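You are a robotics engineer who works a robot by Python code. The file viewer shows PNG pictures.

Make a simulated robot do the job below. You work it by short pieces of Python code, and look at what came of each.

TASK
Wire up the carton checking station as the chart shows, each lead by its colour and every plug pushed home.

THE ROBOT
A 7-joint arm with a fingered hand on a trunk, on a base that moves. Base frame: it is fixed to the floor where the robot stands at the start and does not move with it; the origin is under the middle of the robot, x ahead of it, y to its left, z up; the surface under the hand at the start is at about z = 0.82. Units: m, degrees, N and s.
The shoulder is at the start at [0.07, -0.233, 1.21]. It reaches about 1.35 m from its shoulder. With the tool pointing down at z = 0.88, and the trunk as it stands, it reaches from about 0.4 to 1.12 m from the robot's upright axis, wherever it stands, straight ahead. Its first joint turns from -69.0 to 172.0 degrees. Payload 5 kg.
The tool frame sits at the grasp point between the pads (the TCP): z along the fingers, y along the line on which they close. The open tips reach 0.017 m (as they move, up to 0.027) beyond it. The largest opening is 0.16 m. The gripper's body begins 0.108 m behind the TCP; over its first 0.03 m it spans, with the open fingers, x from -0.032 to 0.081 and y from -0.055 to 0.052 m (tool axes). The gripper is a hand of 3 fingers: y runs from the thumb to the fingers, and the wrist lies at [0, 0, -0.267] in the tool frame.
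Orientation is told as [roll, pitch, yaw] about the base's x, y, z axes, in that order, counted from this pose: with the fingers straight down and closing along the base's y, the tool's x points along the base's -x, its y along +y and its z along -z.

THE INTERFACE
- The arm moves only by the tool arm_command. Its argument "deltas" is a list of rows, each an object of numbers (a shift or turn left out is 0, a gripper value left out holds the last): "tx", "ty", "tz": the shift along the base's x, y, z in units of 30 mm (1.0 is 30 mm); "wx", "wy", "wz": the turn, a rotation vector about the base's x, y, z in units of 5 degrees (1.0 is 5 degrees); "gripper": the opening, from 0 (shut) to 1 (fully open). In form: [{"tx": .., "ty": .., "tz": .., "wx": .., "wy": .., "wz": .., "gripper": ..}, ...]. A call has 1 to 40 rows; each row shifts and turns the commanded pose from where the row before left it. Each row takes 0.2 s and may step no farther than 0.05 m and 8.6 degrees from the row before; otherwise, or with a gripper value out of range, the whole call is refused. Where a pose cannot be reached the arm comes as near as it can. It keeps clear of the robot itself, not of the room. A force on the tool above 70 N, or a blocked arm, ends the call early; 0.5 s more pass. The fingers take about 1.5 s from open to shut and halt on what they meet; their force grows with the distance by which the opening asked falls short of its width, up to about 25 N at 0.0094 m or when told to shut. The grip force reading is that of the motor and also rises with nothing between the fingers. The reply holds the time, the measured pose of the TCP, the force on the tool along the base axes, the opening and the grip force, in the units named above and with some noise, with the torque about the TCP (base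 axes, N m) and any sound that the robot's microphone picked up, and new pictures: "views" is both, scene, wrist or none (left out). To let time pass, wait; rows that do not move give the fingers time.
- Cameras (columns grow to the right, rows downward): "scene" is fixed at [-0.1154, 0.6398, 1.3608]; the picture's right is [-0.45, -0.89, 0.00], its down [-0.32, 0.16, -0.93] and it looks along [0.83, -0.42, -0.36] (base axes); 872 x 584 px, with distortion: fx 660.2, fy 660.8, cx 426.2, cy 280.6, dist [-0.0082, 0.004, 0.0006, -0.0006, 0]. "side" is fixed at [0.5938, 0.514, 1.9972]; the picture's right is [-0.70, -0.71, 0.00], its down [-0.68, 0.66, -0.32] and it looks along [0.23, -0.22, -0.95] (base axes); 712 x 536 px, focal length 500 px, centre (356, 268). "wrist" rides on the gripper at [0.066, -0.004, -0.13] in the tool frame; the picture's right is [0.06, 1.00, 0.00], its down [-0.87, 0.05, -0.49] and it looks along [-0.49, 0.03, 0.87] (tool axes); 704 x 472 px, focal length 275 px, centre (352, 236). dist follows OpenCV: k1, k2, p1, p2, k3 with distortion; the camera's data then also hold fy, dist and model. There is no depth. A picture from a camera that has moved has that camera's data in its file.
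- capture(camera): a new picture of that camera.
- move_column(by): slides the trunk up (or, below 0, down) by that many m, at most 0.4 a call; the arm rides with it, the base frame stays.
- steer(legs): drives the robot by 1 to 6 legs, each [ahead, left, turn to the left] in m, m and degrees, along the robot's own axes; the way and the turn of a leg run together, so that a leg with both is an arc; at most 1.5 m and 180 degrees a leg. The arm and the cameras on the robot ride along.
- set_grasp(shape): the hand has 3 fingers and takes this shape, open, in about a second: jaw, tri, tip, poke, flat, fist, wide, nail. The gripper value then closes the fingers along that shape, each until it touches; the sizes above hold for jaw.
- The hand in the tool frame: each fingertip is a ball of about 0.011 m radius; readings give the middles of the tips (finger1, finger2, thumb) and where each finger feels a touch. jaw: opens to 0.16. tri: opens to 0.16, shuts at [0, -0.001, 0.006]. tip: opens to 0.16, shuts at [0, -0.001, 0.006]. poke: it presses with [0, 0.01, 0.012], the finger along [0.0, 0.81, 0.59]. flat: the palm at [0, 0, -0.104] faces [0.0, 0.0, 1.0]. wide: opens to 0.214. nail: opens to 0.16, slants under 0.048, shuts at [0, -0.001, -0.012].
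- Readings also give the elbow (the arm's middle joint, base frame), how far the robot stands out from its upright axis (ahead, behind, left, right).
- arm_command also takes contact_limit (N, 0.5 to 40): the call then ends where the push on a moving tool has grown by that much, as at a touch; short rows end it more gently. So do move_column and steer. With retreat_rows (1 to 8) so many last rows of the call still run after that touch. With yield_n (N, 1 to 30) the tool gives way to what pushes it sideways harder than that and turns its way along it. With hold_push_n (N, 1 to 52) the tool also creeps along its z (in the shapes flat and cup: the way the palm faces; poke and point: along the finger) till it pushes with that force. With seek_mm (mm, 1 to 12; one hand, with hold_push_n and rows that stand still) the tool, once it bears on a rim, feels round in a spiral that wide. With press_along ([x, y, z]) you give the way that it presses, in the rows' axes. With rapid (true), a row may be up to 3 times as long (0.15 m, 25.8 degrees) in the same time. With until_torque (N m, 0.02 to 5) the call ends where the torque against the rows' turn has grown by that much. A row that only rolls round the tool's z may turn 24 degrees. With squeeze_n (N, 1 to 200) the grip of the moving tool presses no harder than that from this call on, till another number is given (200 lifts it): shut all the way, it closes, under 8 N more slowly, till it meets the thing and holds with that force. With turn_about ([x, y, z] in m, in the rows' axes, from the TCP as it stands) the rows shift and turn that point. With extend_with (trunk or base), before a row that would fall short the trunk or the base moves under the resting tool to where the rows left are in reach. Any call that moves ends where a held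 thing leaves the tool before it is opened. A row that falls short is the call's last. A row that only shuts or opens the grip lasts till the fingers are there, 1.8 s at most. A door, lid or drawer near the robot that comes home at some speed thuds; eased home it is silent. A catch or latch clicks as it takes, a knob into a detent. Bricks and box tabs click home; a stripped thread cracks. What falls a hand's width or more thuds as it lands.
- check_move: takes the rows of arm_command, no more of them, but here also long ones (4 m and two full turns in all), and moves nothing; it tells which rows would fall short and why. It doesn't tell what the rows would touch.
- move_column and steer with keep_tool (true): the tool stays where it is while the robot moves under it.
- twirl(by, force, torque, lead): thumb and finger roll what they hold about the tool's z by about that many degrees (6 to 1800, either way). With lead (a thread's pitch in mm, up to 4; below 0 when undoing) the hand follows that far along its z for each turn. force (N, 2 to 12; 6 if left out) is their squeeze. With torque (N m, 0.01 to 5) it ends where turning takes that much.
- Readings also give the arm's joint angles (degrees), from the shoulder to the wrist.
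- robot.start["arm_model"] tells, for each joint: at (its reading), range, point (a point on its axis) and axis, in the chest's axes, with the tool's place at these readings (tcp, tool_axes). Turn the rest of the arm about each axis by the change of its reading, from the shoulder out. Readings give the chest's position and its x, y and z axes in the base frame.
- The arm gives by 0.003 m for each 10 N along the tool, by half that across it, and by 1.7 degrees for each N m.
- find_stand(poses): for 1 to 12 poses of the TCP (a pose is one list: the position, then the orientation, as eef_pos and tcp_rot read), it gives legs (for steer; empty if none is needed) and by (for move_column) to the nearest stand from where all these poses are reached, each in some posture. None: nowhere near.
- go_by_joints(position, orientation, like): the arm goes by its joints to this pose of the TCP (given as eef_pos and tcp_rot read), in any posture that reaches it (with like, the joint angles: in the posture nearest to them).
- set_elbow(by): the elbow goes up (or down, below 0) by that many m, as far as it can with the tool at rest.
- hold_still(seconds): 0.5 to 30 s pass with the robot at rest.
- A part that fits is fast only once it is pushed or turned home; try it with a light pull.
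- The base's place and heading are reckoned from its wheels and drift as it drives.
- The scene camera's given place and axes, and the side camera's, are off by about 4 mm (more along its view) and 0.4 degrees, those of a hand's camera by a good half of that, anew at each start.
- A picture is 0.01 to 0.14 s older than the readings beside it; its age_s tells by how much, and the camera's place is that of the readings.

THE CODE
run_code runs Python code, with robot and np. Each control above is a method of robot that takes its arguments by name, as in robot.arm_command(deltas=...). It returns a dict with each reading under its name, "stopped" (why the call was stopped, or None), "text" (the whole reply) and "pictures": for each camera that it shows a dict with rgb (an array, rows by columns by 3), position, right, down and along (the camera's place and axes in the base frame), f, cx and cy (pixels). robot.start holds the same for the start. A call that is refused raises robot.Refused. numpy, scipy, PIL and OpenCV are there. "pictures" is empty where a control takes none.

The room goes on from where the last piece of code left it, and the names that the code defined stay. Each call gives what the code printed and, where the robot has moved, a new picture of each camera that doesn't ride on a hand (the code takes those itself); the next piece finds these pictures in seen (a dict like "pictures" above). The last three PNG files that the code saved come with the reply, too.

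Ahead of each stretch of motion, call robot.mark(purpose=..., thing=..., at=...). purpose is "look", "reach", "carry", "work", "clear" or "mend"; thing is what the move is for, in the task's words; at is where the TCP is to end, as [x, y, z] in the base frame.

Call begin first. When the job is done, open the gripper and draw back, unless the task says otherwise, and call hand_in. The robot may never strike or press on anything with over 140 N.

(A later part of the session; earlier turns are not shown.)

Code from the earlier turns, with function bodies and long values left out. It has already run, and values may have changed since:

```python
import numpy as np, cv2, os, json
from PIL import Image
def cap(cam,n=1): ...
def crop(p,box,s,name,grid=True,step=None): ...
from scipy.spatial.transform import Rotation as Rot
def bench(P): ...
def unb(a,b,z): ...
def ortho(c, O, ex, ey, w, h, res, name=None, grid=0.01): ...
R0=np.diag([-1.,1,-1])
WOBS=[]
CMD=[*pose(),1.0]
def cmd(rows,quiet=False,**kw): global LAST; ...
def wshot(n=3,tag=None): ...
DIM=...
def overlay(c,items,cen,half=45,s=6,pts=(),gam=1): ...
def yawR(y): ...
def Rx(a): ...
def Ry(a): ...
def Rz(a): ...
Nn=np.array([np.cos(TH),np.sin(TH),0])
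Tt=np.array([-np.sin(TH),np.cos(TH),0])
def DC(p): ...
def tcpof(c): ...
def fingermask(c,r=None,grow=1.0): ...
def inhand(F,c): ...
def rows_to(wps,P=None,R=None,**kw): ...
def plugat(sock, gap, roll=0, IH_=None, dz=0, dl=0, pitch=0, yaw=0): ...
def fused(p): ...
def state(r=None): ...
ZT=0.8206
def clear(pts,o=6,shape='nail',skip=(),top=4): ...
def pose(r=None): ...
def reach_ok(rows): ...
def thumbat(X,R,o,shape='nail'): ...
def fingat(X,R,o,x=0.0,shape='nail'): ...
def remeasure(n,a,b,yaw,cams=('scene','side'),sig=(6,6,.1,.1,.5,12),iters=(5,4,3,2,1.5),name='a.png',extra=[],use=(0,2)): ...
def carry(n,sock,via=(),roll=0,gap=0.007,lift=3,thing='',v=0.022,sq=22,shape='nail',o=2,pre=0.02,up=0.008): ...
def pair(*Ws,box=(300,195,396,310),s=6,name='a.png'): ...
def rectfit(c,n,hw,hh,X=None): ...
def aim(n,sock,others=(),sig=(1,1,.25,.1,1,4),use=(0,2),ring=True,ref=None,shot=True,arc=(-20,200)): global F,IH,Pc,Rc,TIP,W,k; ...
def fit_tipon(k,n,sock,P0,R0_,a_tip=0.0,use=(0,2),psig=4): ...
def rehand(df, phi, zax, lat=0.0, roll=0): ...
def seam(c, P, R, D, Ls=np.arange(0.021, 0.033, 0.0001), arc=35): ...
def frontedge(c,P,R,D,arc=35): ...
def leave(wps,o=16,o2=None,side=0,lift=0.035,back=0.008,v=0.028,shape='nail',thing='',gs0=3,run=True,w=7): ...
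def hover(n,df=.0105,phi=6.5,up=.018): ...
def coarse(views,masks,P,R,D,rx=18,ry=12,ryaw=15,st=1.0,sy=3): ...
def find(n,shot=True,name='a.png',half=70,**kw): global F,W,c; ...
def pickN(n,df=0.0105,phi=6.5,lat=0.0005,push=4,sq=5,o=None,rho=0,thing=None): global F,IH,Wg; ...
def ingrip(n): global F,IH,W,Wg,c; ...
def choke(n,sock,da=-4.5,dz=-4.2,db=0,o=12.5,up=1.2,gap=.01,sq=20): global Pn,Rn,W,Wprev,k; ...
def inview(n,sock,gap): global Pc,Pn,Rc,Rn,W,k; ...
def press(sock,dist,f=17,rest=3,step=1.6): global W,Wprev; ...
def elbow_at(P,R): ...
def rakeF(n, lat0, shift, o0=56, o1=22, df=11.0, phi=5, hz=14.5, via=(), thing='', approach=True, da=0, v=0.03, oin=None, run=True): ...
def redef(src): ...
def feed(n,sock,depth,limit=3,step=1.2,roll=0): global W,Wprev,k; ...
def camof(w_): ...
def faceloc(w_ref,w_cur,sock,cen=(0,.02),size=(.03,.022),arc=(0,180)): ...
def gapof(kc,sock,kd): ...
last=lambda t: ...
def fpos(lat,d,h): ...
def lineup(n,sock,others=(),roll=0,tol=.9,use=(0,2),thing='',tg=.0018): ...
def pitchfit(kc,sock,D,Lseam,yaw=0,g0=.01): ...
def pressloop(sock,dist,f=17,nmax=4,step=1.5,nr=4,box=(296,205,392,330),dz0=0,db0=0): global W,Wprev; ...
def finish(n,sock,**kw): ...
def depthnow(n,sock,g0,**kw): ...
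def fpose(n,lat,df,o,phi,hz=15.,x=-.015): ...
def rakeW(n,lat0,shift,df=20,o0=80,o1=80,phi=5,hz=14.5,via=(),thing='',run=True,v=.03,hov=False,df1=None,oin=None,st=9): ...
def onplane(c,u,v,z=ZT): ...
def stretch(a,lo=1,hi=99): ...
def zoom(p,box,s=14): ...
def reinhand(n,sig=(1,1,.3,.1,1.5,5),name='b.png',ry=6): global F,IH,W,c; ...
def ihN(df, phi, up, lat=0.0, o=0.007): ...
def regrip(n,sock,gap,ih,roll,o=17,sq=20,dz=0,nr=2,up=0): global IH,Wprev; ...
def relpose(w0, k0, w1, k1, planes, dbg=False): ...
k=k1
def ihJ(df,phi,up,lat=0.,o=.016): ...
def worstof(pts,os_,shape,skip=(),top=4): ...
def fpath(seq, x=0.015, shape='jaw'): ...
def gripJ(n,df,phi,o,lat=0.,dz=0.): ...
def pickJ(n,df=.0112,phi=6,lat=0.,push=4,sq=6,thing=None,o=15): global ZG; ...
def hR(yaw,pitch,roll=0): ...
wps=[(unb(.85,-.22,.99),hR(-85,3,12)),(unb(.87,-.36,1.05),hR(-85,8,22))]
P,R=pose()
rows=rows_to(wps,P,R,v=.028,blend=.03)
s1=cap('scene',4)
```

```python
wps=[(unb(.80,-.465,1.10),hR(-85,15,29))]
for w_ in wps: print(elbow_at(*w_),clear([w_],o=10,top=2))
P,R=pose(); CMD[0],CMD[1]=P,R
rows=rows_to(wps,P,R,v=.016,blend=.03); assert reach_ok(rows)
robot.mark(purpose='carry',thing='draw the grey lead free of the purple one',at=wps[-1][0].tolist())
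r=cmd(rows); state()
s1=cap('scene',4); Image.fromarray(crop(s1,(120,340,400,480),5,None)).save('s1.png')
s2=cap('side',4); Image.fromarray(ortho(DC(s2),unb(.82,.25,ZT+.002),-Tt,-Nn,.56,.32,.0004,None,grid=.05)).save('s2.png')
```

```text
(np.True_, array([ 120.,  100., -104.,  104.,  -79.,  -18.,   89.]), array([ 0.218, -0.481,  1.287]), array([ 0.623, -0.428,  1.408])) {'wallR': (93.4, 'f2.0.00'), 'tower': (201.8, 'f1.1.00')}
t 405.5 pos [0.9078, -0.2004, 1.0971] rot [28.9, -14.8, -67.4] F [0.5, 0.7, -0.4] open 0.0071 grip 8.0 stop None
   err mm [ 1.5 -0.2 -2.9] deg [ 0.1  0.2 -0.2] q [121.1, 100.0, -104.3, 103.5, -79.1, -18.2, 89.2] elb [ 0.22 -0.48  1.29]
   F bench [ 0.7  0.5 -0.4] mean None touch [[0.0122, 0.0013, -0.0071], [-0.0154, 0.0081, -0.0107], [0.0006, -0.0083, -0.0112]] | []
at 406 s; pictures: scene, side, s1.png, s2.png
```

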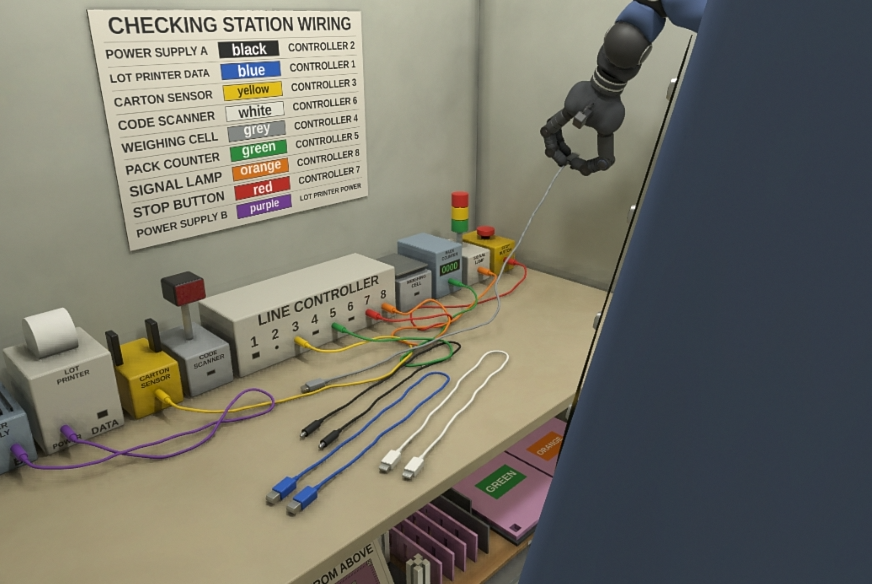

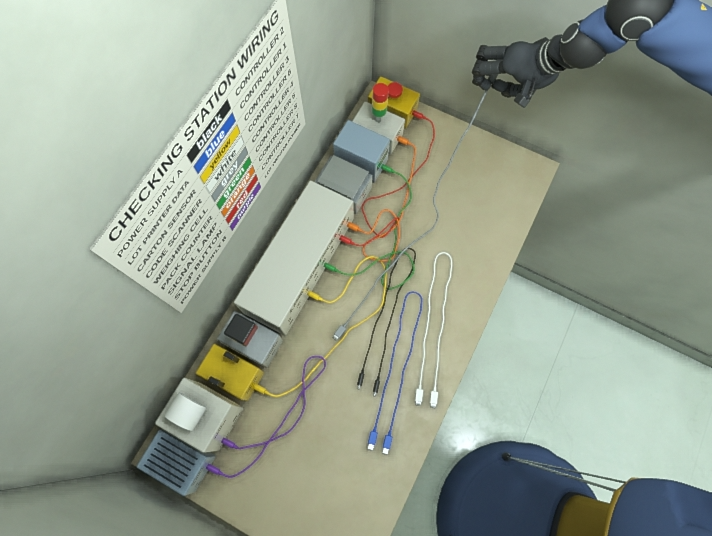

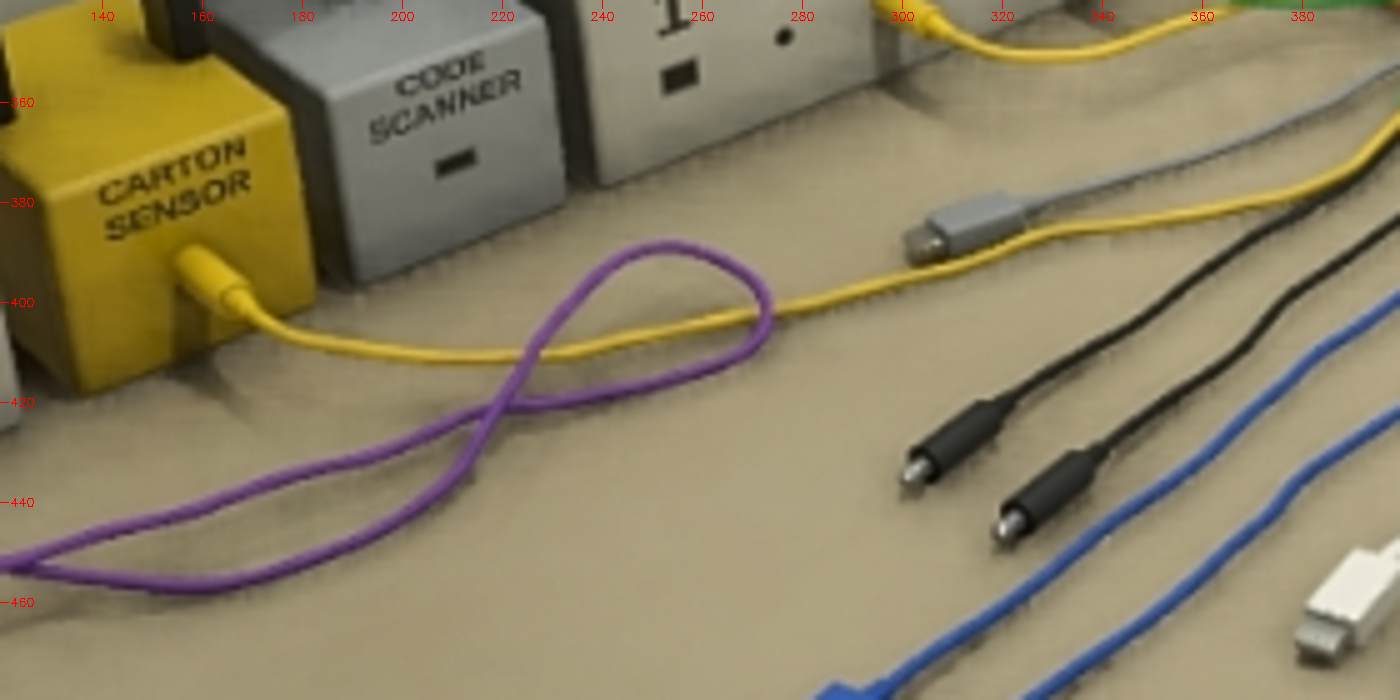

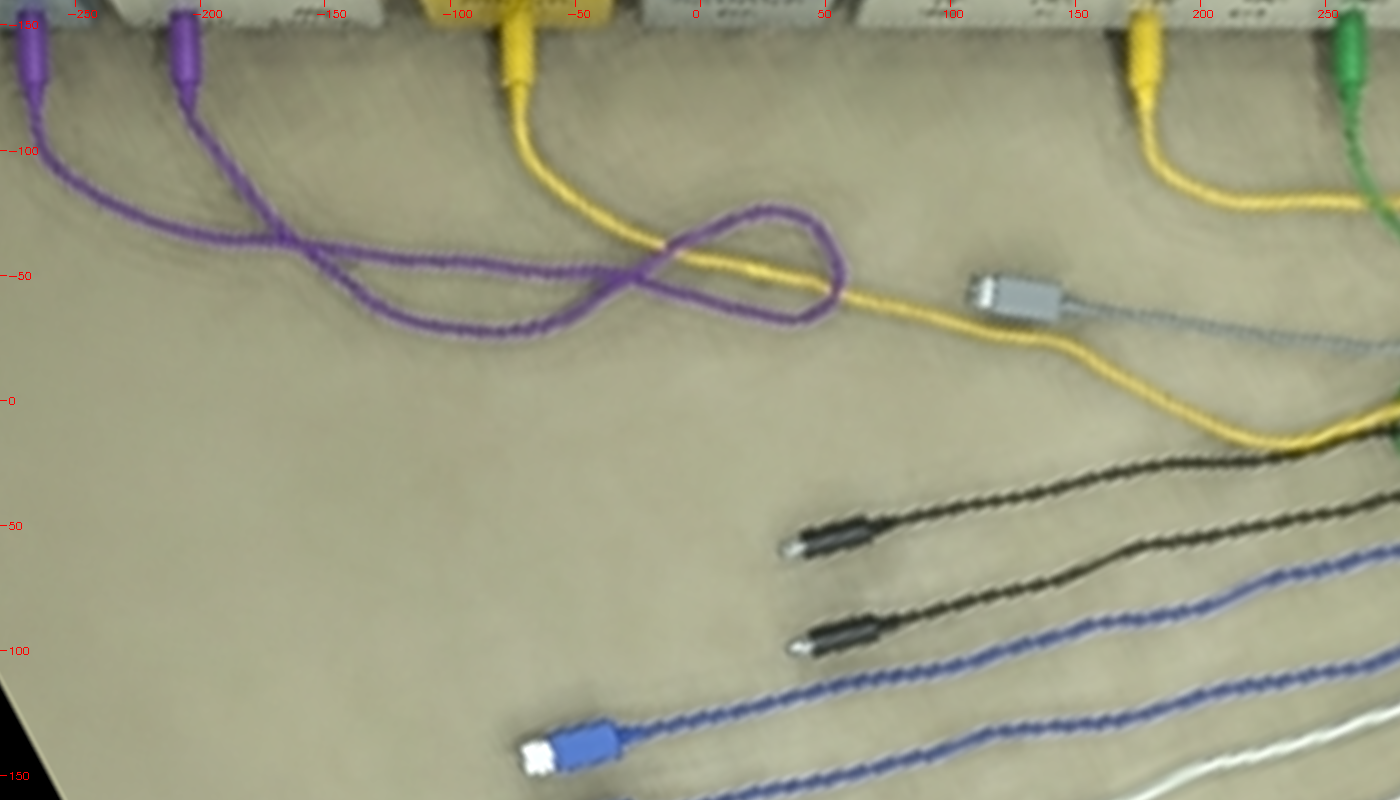

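```python
for kd in('gre','whi'): DIM[kd].update(L=.0262,w=.0159,h=.0107,pl=.009,pw=.0123,ph=.0045)
remeasure('greB',.863,.132,83,sig=(4,4,.1,.1,.5,8),iters=(3,2,1.5,1.5),name='s1.png')
IH=(np.array([-.0249,-.0003,-.0076]),R0.T@Rz(1.0))
reinhand('greA',sig=(1,1,.25,1,1,4))
print(clear([plugat('weigh',.004)],o=9))
```

```text
greB [0.8622 0.133  0.8259] [83.9 -0.  -0. ] [42, 30] 0.2
greA med 0.44 [100] tips [[-41.3, 10.9, 4.7], [-10.4, 17.2, 3.0], [-26.2, -16.4, 6.5]]
in hand [-26.1  -1.1  -7.7] [ 0.4 -0.3 -0.4] [0.23 0.11 0.24 0.86 0.8  0.31]
{'ctl': (1.5, 'f2.2.33'), 'weigh': (3.5, 'f2.1.17'), 'count': (15.6, 'th.2.33'), 'table': (24.5, 'f2.0.00')}
at 406 s; pictures: s1.png, b.png
```

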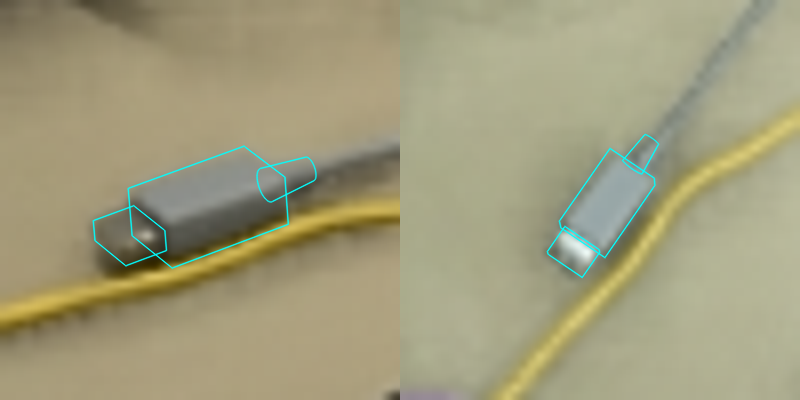

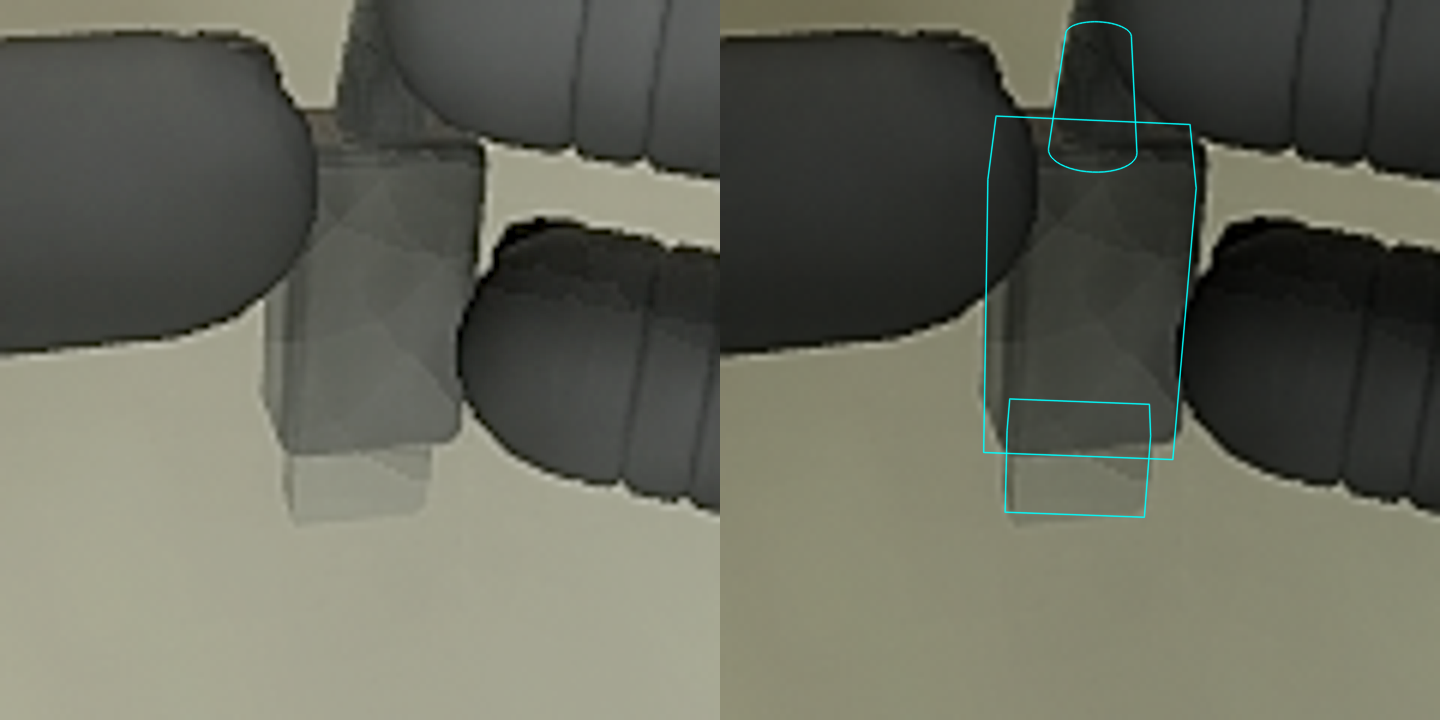

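```python
W=wshot(10,'held greA'); Image.fromarray(zoom(W,(322,212,376,296),12)).save('a.png')
```

```text
at 406 s; pictures: a.png
```

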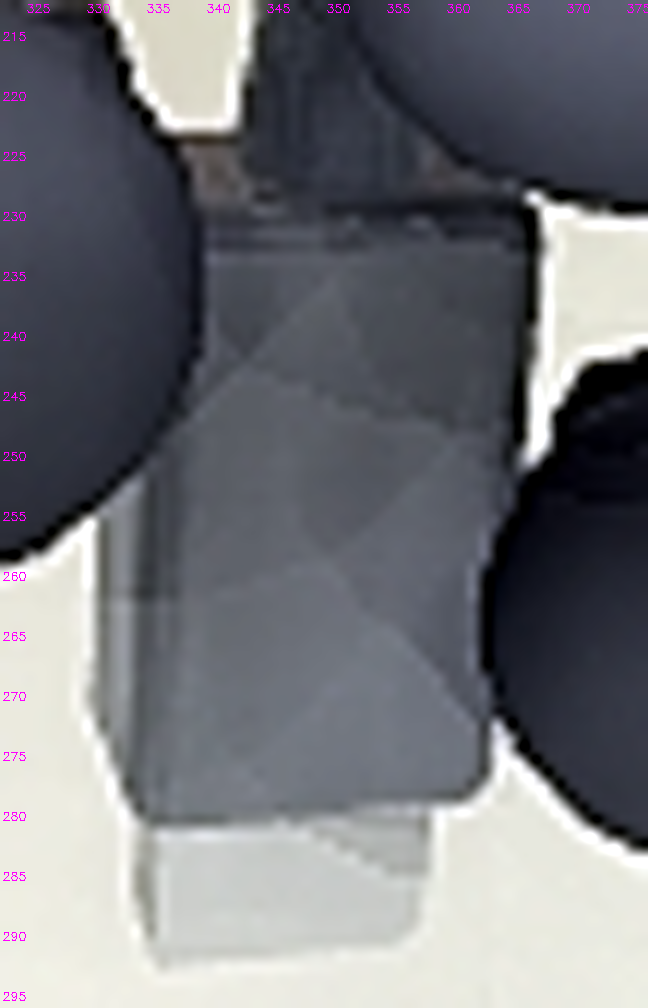

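```python
redef('''
_sp=np.array([[np.cos(e)*np.cos(a),np.cos(e)*np.sin(a),np.sin(e)] for e in np.radians([0,30,60]) for a in np.radians([0,30,60,90])]+[[0,0,1.]])
def rbox(x0,x1,w,h,r):
    c=np.array([(x0+x1)/2,0,0]); hs=np.array([abs(x1-x0)/2,w/2,h/2])-r
    return np.vstack([c+(hs+_sp*r)*[sx,sy,sz] for sx in(-1,1) for sy in(-1,1) for sz in(-1,1)])
def parts(D):
    if D['k']=='r':
        r=D['pw']/2; tl=D.get('tl',r)
        pin=np.vstack([ring(0,D['pw'])]+[ring(D['pl']-tl+tl*np.sin(a),D['pw']*np.cos(a)+1e-5) for a in np.radians([0,25,50,70,90])])
        body=np.vstack([ring(0,D['w']),ring(-D['L'],D['w'])])
    else:
        tl,ti=D.get('tl',.002),D.get('ti',.0007)
        pin=np.vstack([boxp(0,D['pl']-tl,D['pw'],D['ph']),boxp(D['pl']-tl,D['pl'],D['pw']-2*ti,D['ph']-2*ti)]); body=rbox(0,-D['L'],D['w'],D['h'],D.get('fr',.0013))
    return [body,pin,np.vstack([ring(-D['L'],D['b0']),ring(-D['L']-D['bl'],D['b1'])])]
def multifit(obs,D,dims,iters=(3,2,1.5,1.5,1.2),sd=1e-3):
    # obs: list of (cam,mask,P,R,sig,ontable)
    n=len(obs); x=np.zeros(6*n+len(dims))
    def un(x):
        D2=dict(D)
        for k_,v in zip(dims,x[6*n:]): D2[k_]=D[k_]+v*sd
        out=[]
        for i,(c_,m_,P,R,sg,tb) in enumerate(obs):
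            v=x[6*i:6*i+6]*np.r_[np.array(sg[:3])*1e-3,np.radians(sg[3:])]; Pn=P+R@v[:3]
            if tb: Pn=Pn+Zz*(D2['h']-D['h'])/2
            out.append((Pn,R@Rot.from_euler('ZYX',v[3:][::-1]).as_matrix()))
        return out,D2
    for rg in iters:
        ps,D2=un(x); Es=[edgepts(o[0],*p,D2,rg,o[1]) for o,p in zip(obs,ps)]
        def f(x):
            ps,D2=un(x); r=np.concatenate([edgeres(o[0],*p,D2,E) for o,p,E in zip(obs,ps,Es)]); s=0.35*rg/1.5
            return np.r_[np.sign(r)*np.sqrt(np.log1p((r/s)**2))*s/0.6,x]
        x=least_squares(f,x).x
    ps,D2=un(x); print({k_:round(D2[k_]*1000,2) for k_ in dims},[round(float(np.median(np.abs(edgeres(o[0],*p,D2,E)))),2) for o,p,E in zip(obs,ps,Es)]); return ps,D2
''')
for kd in('gre','whi'): DIM[kd].update(fr=.0013,tl=.002,ti=.0007)
G=[p for p in WOBS if p.get('tag') in('greA','grey')]; print(len(G),[p['tag'] for p in G])
obs=[]
def tabobs(p,a,b,yaw,kd='gre'):
    c_=fused(p); return (c_,fingermask(c_,p['r']),unb(a,b,ZT+DIM[kd]['h']/2),yawR(yaw),(2,2,.4,.3,.4,4),True)
obs=[tabobs(G[1],.8989,.3886,-47.5),tabobs(G[1],.9276,.4137,-5.5),tabobs(G[4],.8396,.3563,-88.2),tabobs(G[5],.8403,.3574,-87),tabobs(G[6],.8527,.3576,-77.6),tabobs(G[7],.8526,.3566,-78)]
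c=fused(W); Pt,Rt=tcpof(c); obs.append((c,fingermask(c),Pt+Rt@np.array([-.026,-.0003,-.0076]),Rt@R0.T@Rz(1)@Rx(-10),(1.5,1.5,.3,6,2,3),False))
ps,D2=multifit(obs,DIM['gre'],('L','w','h','pl','pw','ph','fr'))
ih=inhand(dict(P=ps[-1][0],R=ps[-1][1]),c); print((ih[0]*1000).round(1),Rot.from_matrix(R0@ih[1]).as_euler('ZYX',degrees=True).round(1))
ims=[overlay(o[0],[(*p,D2)],p[0]-p[1][:,0]*.011,45,4,gam=.7) for o,p in zip(obs,ps)]
Image.fromarray(np.vstack([np.hstack(ims[:4]),np.hstack(ims[4:]+[ims[0]*0])])).save('a.png')
Image.fromarray(overlay(c,[(*ps[-1],D2)],ps[-1][0]-ps[-1][1][:,0]*.01,45,10,gam=.7)).save('b.png')
```

```text
8 ['grey', 'grey', 'greA', 'greA', 'greA', 'greA', 'greA', 'greA']
{'L': np.float64(28.04), 'w': np.float64(15.98), 'h': np.float64(10.85), 'pl': np.float64(8.68), 'pw': np.float64(12.03), 'ph': np.float64(4.41), 'fr': np.float64(1.97)} [0.16, 0.13, 0.11, 0.17, 0.13, 0.21, 0.21]
[-26.9  -0.9  -7.9] [  0.1  -4.6 -14.8]
at 406 s; pictures: a.png, b.png
```

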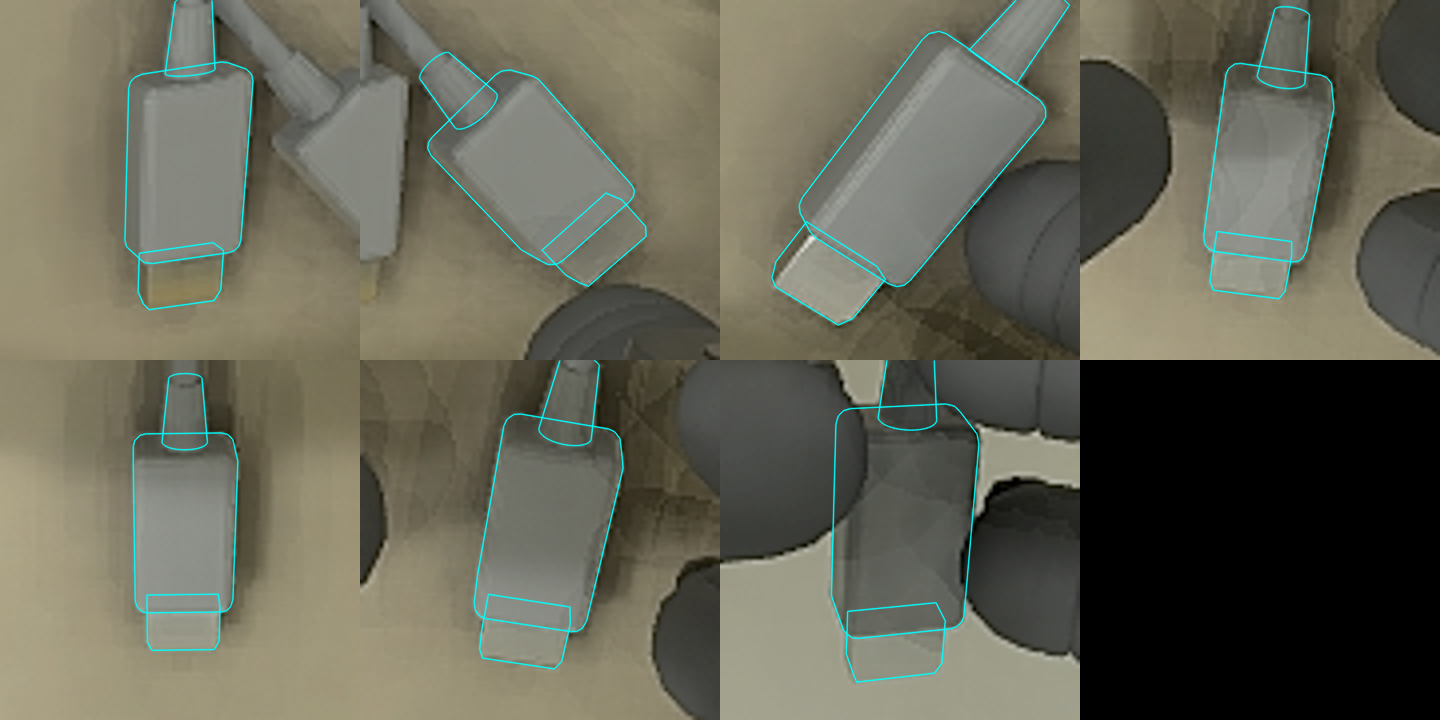

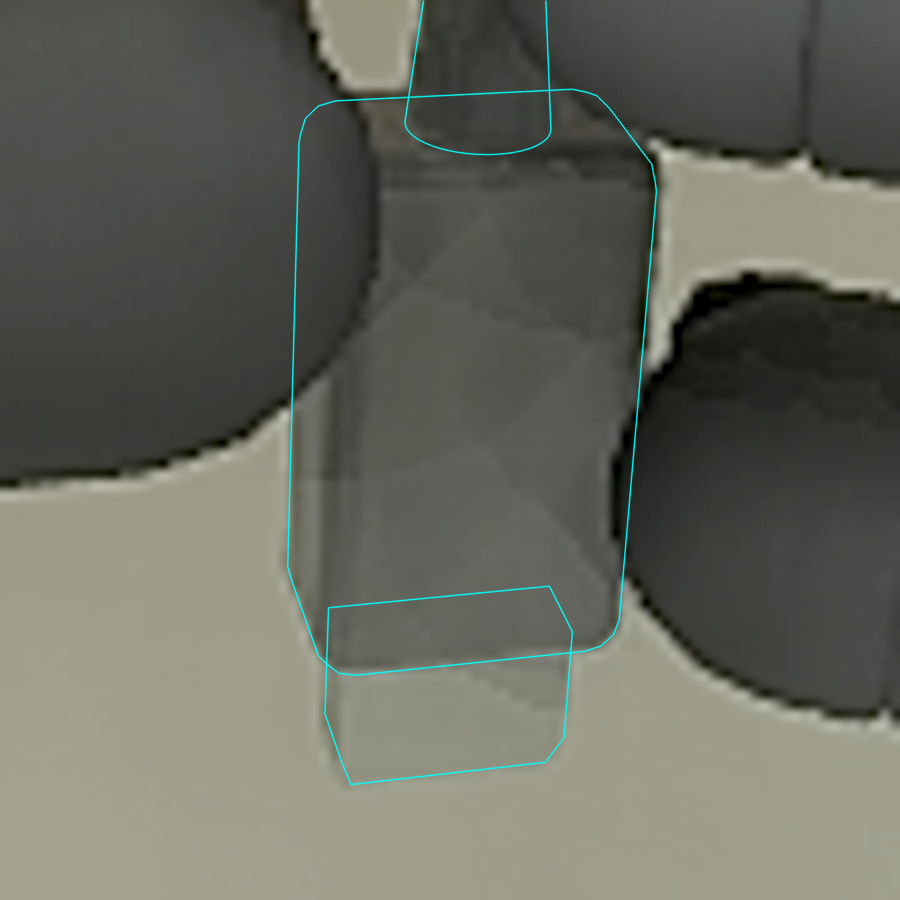

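```python
for kd in('gre','whi'): DIM[kd].update(L=.028,w=.016,h=.011,pl=.0088,pw=.012,ph=.0045,fr=.0019)
IH=ih
redef('''
def aimF(n,sock,others=(),sig=(1,1,.25,5,2,4),shot=True,use=(0,1,2),name='a.png',dsh=None):
    global W,k,IH,F,Pc,Rc,TIP
    if shot: W=wshot(5,'aim '+sock)
    D=DIM[n[:3]]; k=camof(W)
    if dsh is not None: k.p=k.p+dsh
    def fnd(s): return rectfit(k,s,*RECT[s]) if s in RECT else ringfit(k,s,rad=HOLE[s],arc=(0,350))
    k=localize(k,[sock]+list(others),{s:fnd(s) for s in [sock]+list(others)}); Pc,Rc=tcpof(k)
    F=fitplug([k],Pc+Rc@IH[0],Rc@IH[1],D,sig=sig,masks=[fingermask(k)],use=use,iters=(3,2,1.5,1.5,1.2)); IH=inhand(F,k)
    print('in hand',(IH[0]*1000).round(1),Rot.from_matrix(R0@IH[1]).as_euler('ZYX',degrees=True).round(1),F['sd'],round(F['med'],2),'tips',tipsrel(F['P'],F['R'],c=k).tolist())
    TIP=bench(F['P']+F['R'][:,0]*D['pl']-SOCK[sock])*1000; print('tip rel socket',TIP.round(1),'ypr',ypr(F['R']).round(1))
    showF(n,sock,name)
def showF(n,sock,name='a.png'):
    D=DIM[n[:3]]; cen=F['P']-F['R'][:,0]*.005; s=8; h=55; ov=overlay(k,[(F['P'],F['R'],D)],cen,h,s,pts=[SOCK[sock]],gam=.8)
    uv=k.proj(cen); x0,y0=int(uv[0])-h,int(uv[1])-h
    if sock in RECT:
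        hw,hh=RECT[sock]; q=k.proj(np.array([SOCK[sock]+Tt*hw*i+Zz*hh*j for i,j in((1,1),(1,-1),(-1,-1),(-1,1))])); cv2.polylines(ov,[((q-[x0,y0])*s*16).astype(np.int32)],True,(255,0,0),1,cv2.LINE_AA,4)
    Image.fromarray(np.hstack([zoom(W,(x0+17,y0,x0+2*h-17,y0+2*h),s),ov[:,17*s:-17*s]])).save(name)
''')
P1,R1=plugat('weigh',.0088+.012); print(bench(P1),elbow_at(P1,R1))
carry('greA','weigh',via=[(unb(.83,-.31,.975),hR(-45,3,16))],roll=0,gap=.012,lift=0,sq=8,thing='grey plug to the weighing cell socket, to change the grip',v=.026,pre=.02,up=.03,o=8)
aimF('greA','weigh')
Image.fromarray(W['rgb']).resize((1408,944),Image.BICUBIC).save('w.png')
```

```text
[ 0.92080747 -0.20842218  0.84619368] (np.True_, array([ 102.,   60., -129.,   75.,  -62.,   28.,   24.]), array([ 0.551, -0.345,  1.367]), array([ 0.931, -0.259,  1.195]))
19 rows {'weigh': (17.2, 'f2.1.83'), 'ctl': (17.4, 'f2.2.00'), 'count': (23.2, 'palm'), '@count': (23.9, 'th.2.00')} end {'weigh': (17.2, 'f2.1.83'), 'ctl': (17.4, 'f2.2.00'), 'table': (22.6, 'th.0.00'), 'count': (23.2, 'palm')} home {'weigh': (-3.1, 'f2.1.83'), 'ctl': (-1.0, 'f2.2.00'), 'count': (4.3, 'th.2.83'), '@count': (20.3, 'th.2.00')}
t 410.3 pos [0.9424, 0.0798, 0.85] rot [15.0, 4.5, 18.8] F [-0.3, 0.6, 0.6] open 0.007 grip 7.6 stop None
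   err mm [-0.7 -0.5  3.8] deg [ 0.1  0.1 -0.1] q [101.2, 62.2, -124.5, 75.8, -65.5, 26.1, 22.9] elb [ 0.54 -0.35  1.36]
   F bench [-0.1  0.7  0.6] mean None touch [[0.0104, 0.0009, -0.006], [-0.0145, 0.0073, -0.0106], [0.0001, -0.0079, -0.0101]] | []
[[0.0159, 0.0078, -0.0121], [-0.016, 0.0171, -0.0113], [0.0, -0.0176, -0.0142]]
loc shift [0.73 0.3  0.72] [ 0.01 -0.03  0.02] {'weigh': [-0.0, -0.0]}
in hand [-27.2  -1.4  -8.1] [ -1.6  -7.  -17.8] [0.19 0.1  0.24 1.45 0.9  0.38] 0.19 tips [[-42.6, 4.7, 11.2], [-11.3, 15.9, 9.9], [-25.8, -19.0, 3.6]]
tip rel socket [-10.8  -1.9   5.4] ypr [-2.4 -1.9 -3. ]
at 410 s; pictures: scene, side, a.png, w.png
```

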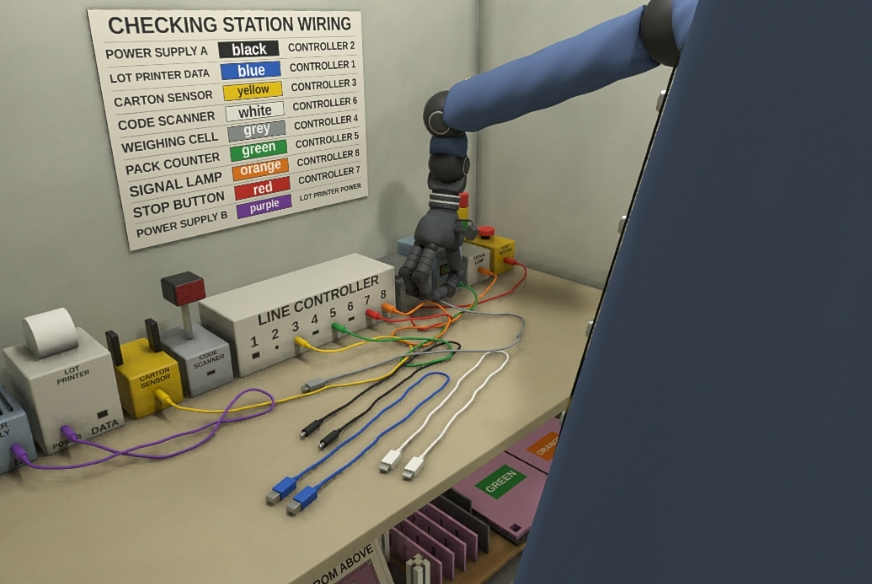

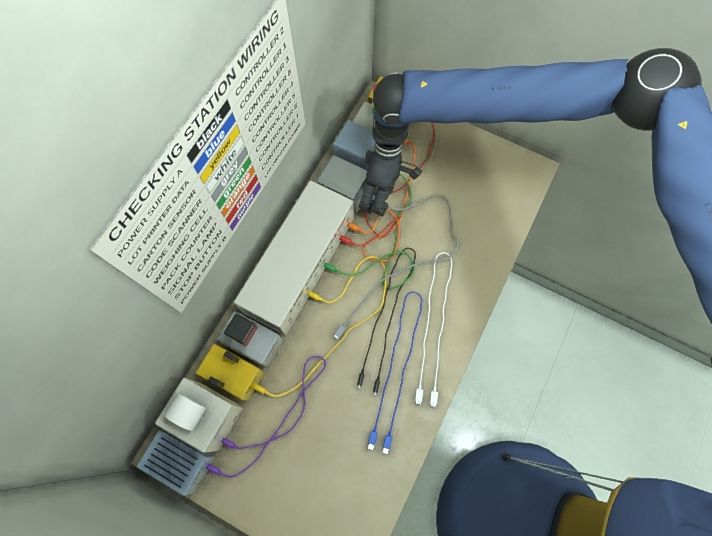

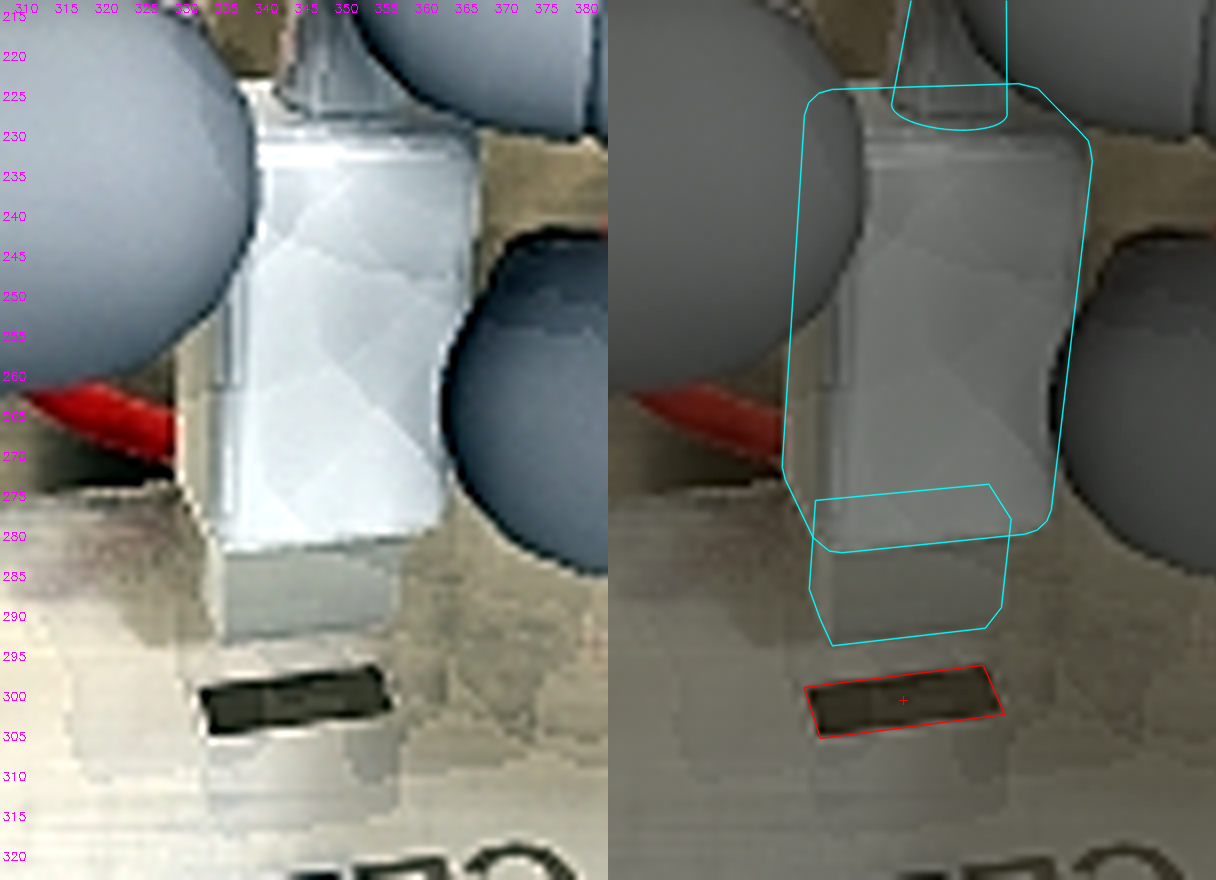

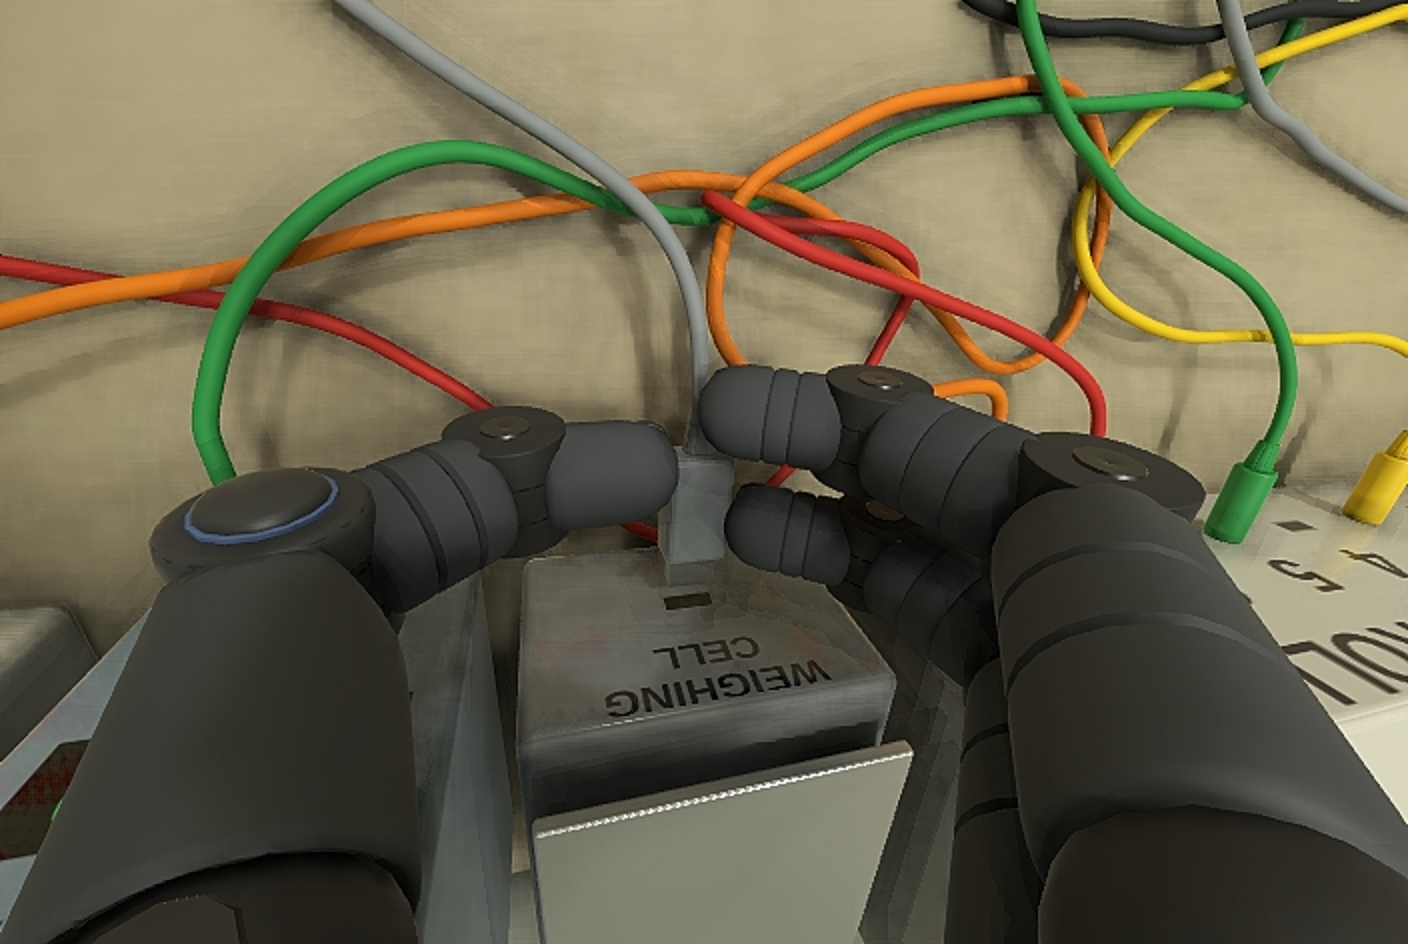

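```python
aimF('greA','weigh',others=['c4'],shot=False,sig=(.5,.5,.2,2,1,2))
for pt in(0,-2.5): print(pt,clear([plugat('weigh',.004,roll=-1.5,pitch=pt)],o=8))
robot.mark(purpose='work',thing='start the grey plug in the weighing cell socket',at=plugat('weigh',.004,roll=-1.5,pitch=-2)[0].tolist())
redef('''
def tipat(n,sock,tipgap,roll=0,pitch=0,yaw=0,dz=0,dl=0):
    Rp=yawR(yaw)@Ry(pitch)@Rx(roll); Pp=SOCK[sock]-Nn*tipgap+Zz*dz+Tt*dl-Rp[:,0]*DIM[n[:3]]['pl']; Rt=Rp@IH[1].T
    return Pp-Rt@IH[0],Rt
def nudgeF(n,sock,tipgap,nrows=2,**kw):
    P1,R1=tipat(n,sock,tipgap,**kw); CMD[0],CMD[1]=Pc,Rc; w_=Rot.from_matrix(R1@Rc.T).as_rotvec()
    return torows(Pc,Rc,[(Pc+(P1-Pc)*f,Rot.from_rotvec(w_*f).as_matrix()@Rc) for f in np.arange(1,nrows+1)/nrows])
''')
Wprev=W; k0=k
r=cmd(nudgeF('greA','weigh',.003,roll=-1,pitch=-1.5)); state()
aimF('greA','weigh',others=['c4'],sig=(.5,.5,.2,2,1,2))
```

```text
loc shift [1.26 0.51 0.09] [-0.26 -0.07 -0.03] {'weigh': [-0.0, -0.0], 'c4': [0.7, 0.1]}
in hand [-27.2  -1.4  -8.2] [ -1.7  -7.4 -18.1] [0.15 0.1  0.19 1.22 0.69 0.37] 0.19 tips [[-42.5, 4.6, 11.5], [-11.3, 15.8, 10.0], [-25.8, -19.1, 3.7]]
tip rel socket [-10.3  -1.7   4.8] ypr [-2.6 -2.3 -3.5]
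0 {'weigh': (0.7, 'f2.1.83'), 'count': (2.7, 'th.2.83'), 'ctl': (3.4, 'f2.2.00'), '@count': (18.0, 'th.2.00')}
-2.5 {'weigh': (3.1, 'f2.1.83'), 'ctl': (5.6, 'f2.2.00'), 'count': (6.0, 'th.2.83'), '@count': (17.3, 'th.2.00')}
t 411.1 pos [0.9487, 0.0839, 0.845] rot [17.3, 5.2, 21.5] F [-0.1, 0.0, 0.4] open 0.007 grip 7.8 stop None
   err mm [-1.9  2.  -1.3] deg [-0.1  0.1 -0.1] q [100.0, 60.3, -125.0, 72.0, -65.7, 30.3, 18.5] elb [ 0.55 -0.34  1.36]
   F bench [-0.1  0.   0.4] mean None touch [[0.0112, 0.0018, -0.0049], [-0.0146, 0.0074, -0.0114], [-0.0008, -0.0078, -0.0105]] | []
loc shift [ 0.96 -0.67 -0.37] [-0.2  -0.03 -0.08] {'weigh': [0.0, -0.0], 'c4': [0.6, 0.1]}
in hand [-27.1  -1.4  -8.2] [ -1.7  -8.3 -18.5] [0.16 0.11 0.19 1.37 0.88 0.39] 0.23 tips [[-42.3, 4.3, 12.1], [-11.1, 15.7, 10.3], [-25.5, -19.3, 3.9]]
tip rel socket [-3.2 -0.1 -1. ] ypr [-0.4 -2.2 -1.6]
at 411 s; pictures: scene, side, a.png
```

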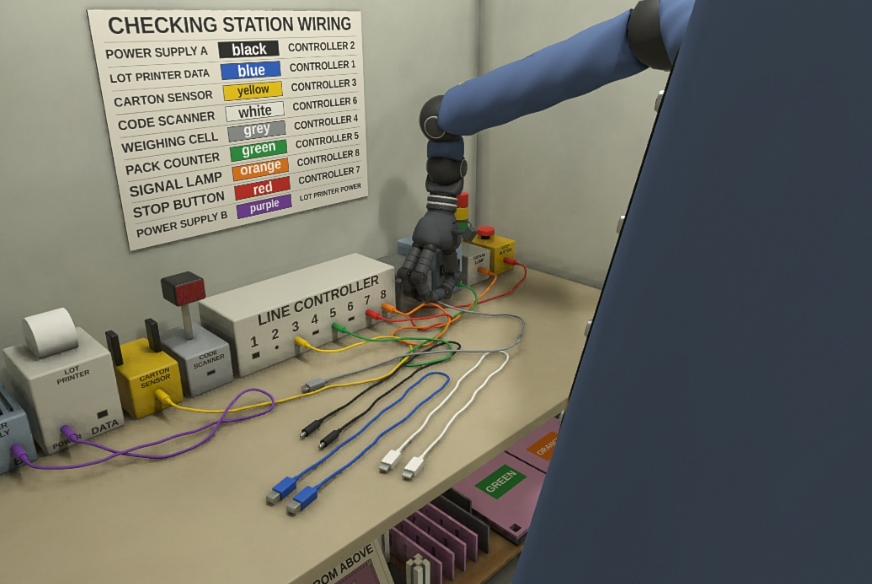

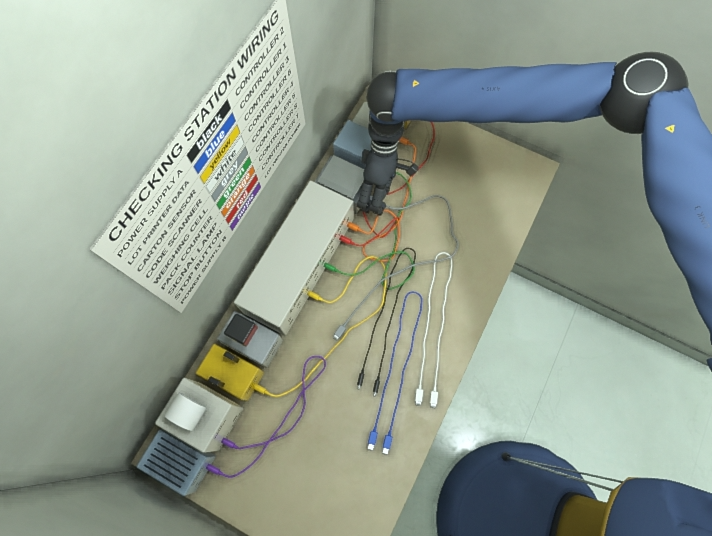

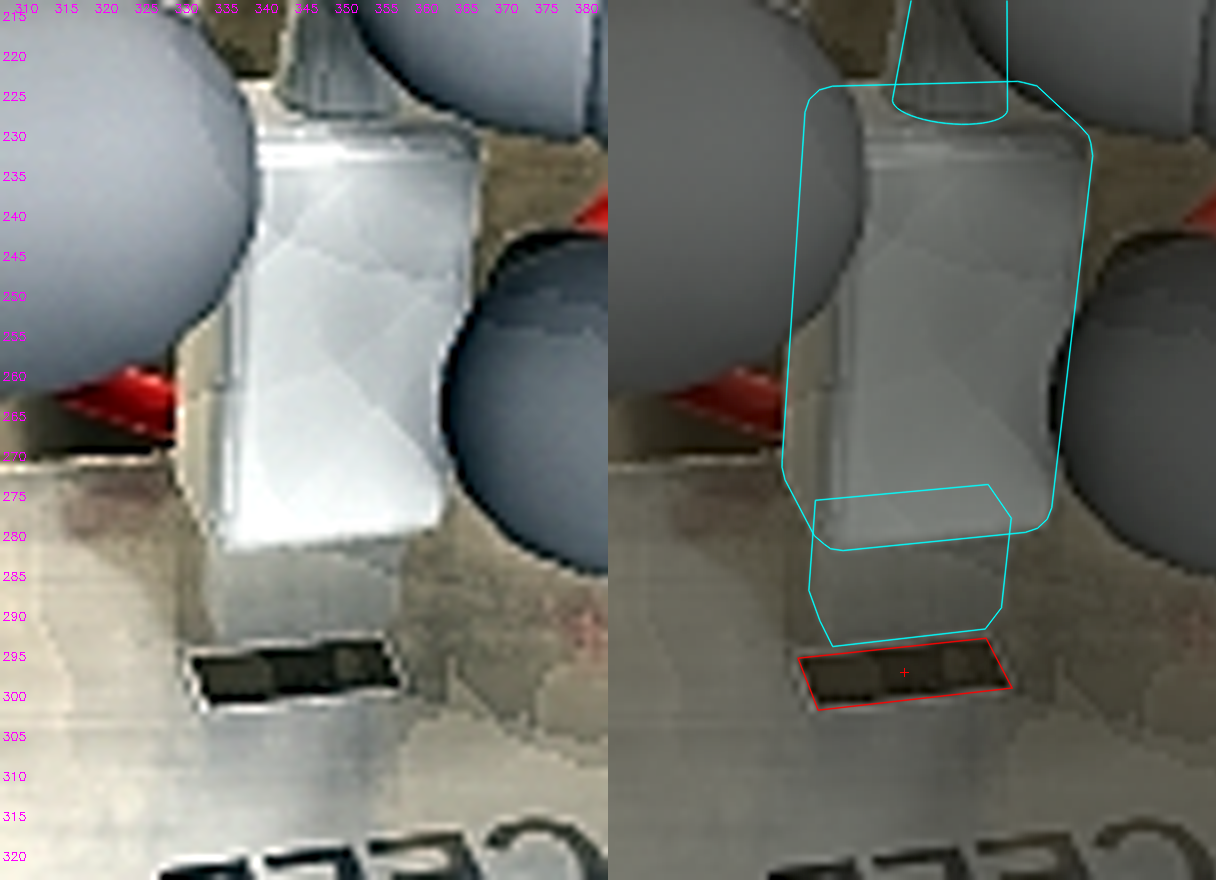

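```python
redef('''
def feedF(n,sock,depth,limit=2.5,step=1.2,box=(316,205,384,320),**kw):
    global W,Wprev
    Ps=pose()[0]; Wprev=W; g0=max(0.2,-TIP[0]-1.0)
    rows=nudgeF(n,sock,g0/1000,nrows=1,**kw); tot=depth+g0; N=int(np.ceil(tot/step)); CMD[0],CMD[1]=pose()
    r=cmd(rows+[mv(tot/N)]*N,contact_limit=limit); state()
    d=bench(pose()[0]-Ps)*1000; print('moved',d.round(1),'depth',round(d[0]+TIP[0],1))
    W=wshot(4,'feed '+sock); Image.fromarray(np.hstack([zoom(p,box,8) for p in(Wprev,W)])).save('a.png')
''')
feedF('greA','weigh',5.5,roll=-1,pitch=-2)
```

```text
t 413.1 pos [0.9526, 0.085, 0.8469] rot [18.3, 5.2, 22.1] F [-0.5, -0.7, 0.2] open 0.0067 grip 8.2 stop stopped in row 7: the force on the tool changed by as much as was asked; the commanded pose now lies on the row's line, as far along as the tool got
   err mm [-4.6 -0.   0.8] deg [ 0.4 -0.   0. ] q [99.7, 59.7, -124.9, 70.4, -65.9, 31.8, 17.1] elb [ 0.56 -0.33  1.36]
   F bench [-0.7 -0.5  0.2] mean None touch [[0.0113, 0.0016, -0.0049], [-0.0156, 0.0081, -0.0098], [0.0, -0.0088, -0.009]] | []
moved [ 4.  -0.1  1.9] depth 0.9
at 413 s; pictures: scene, side, a.png
```

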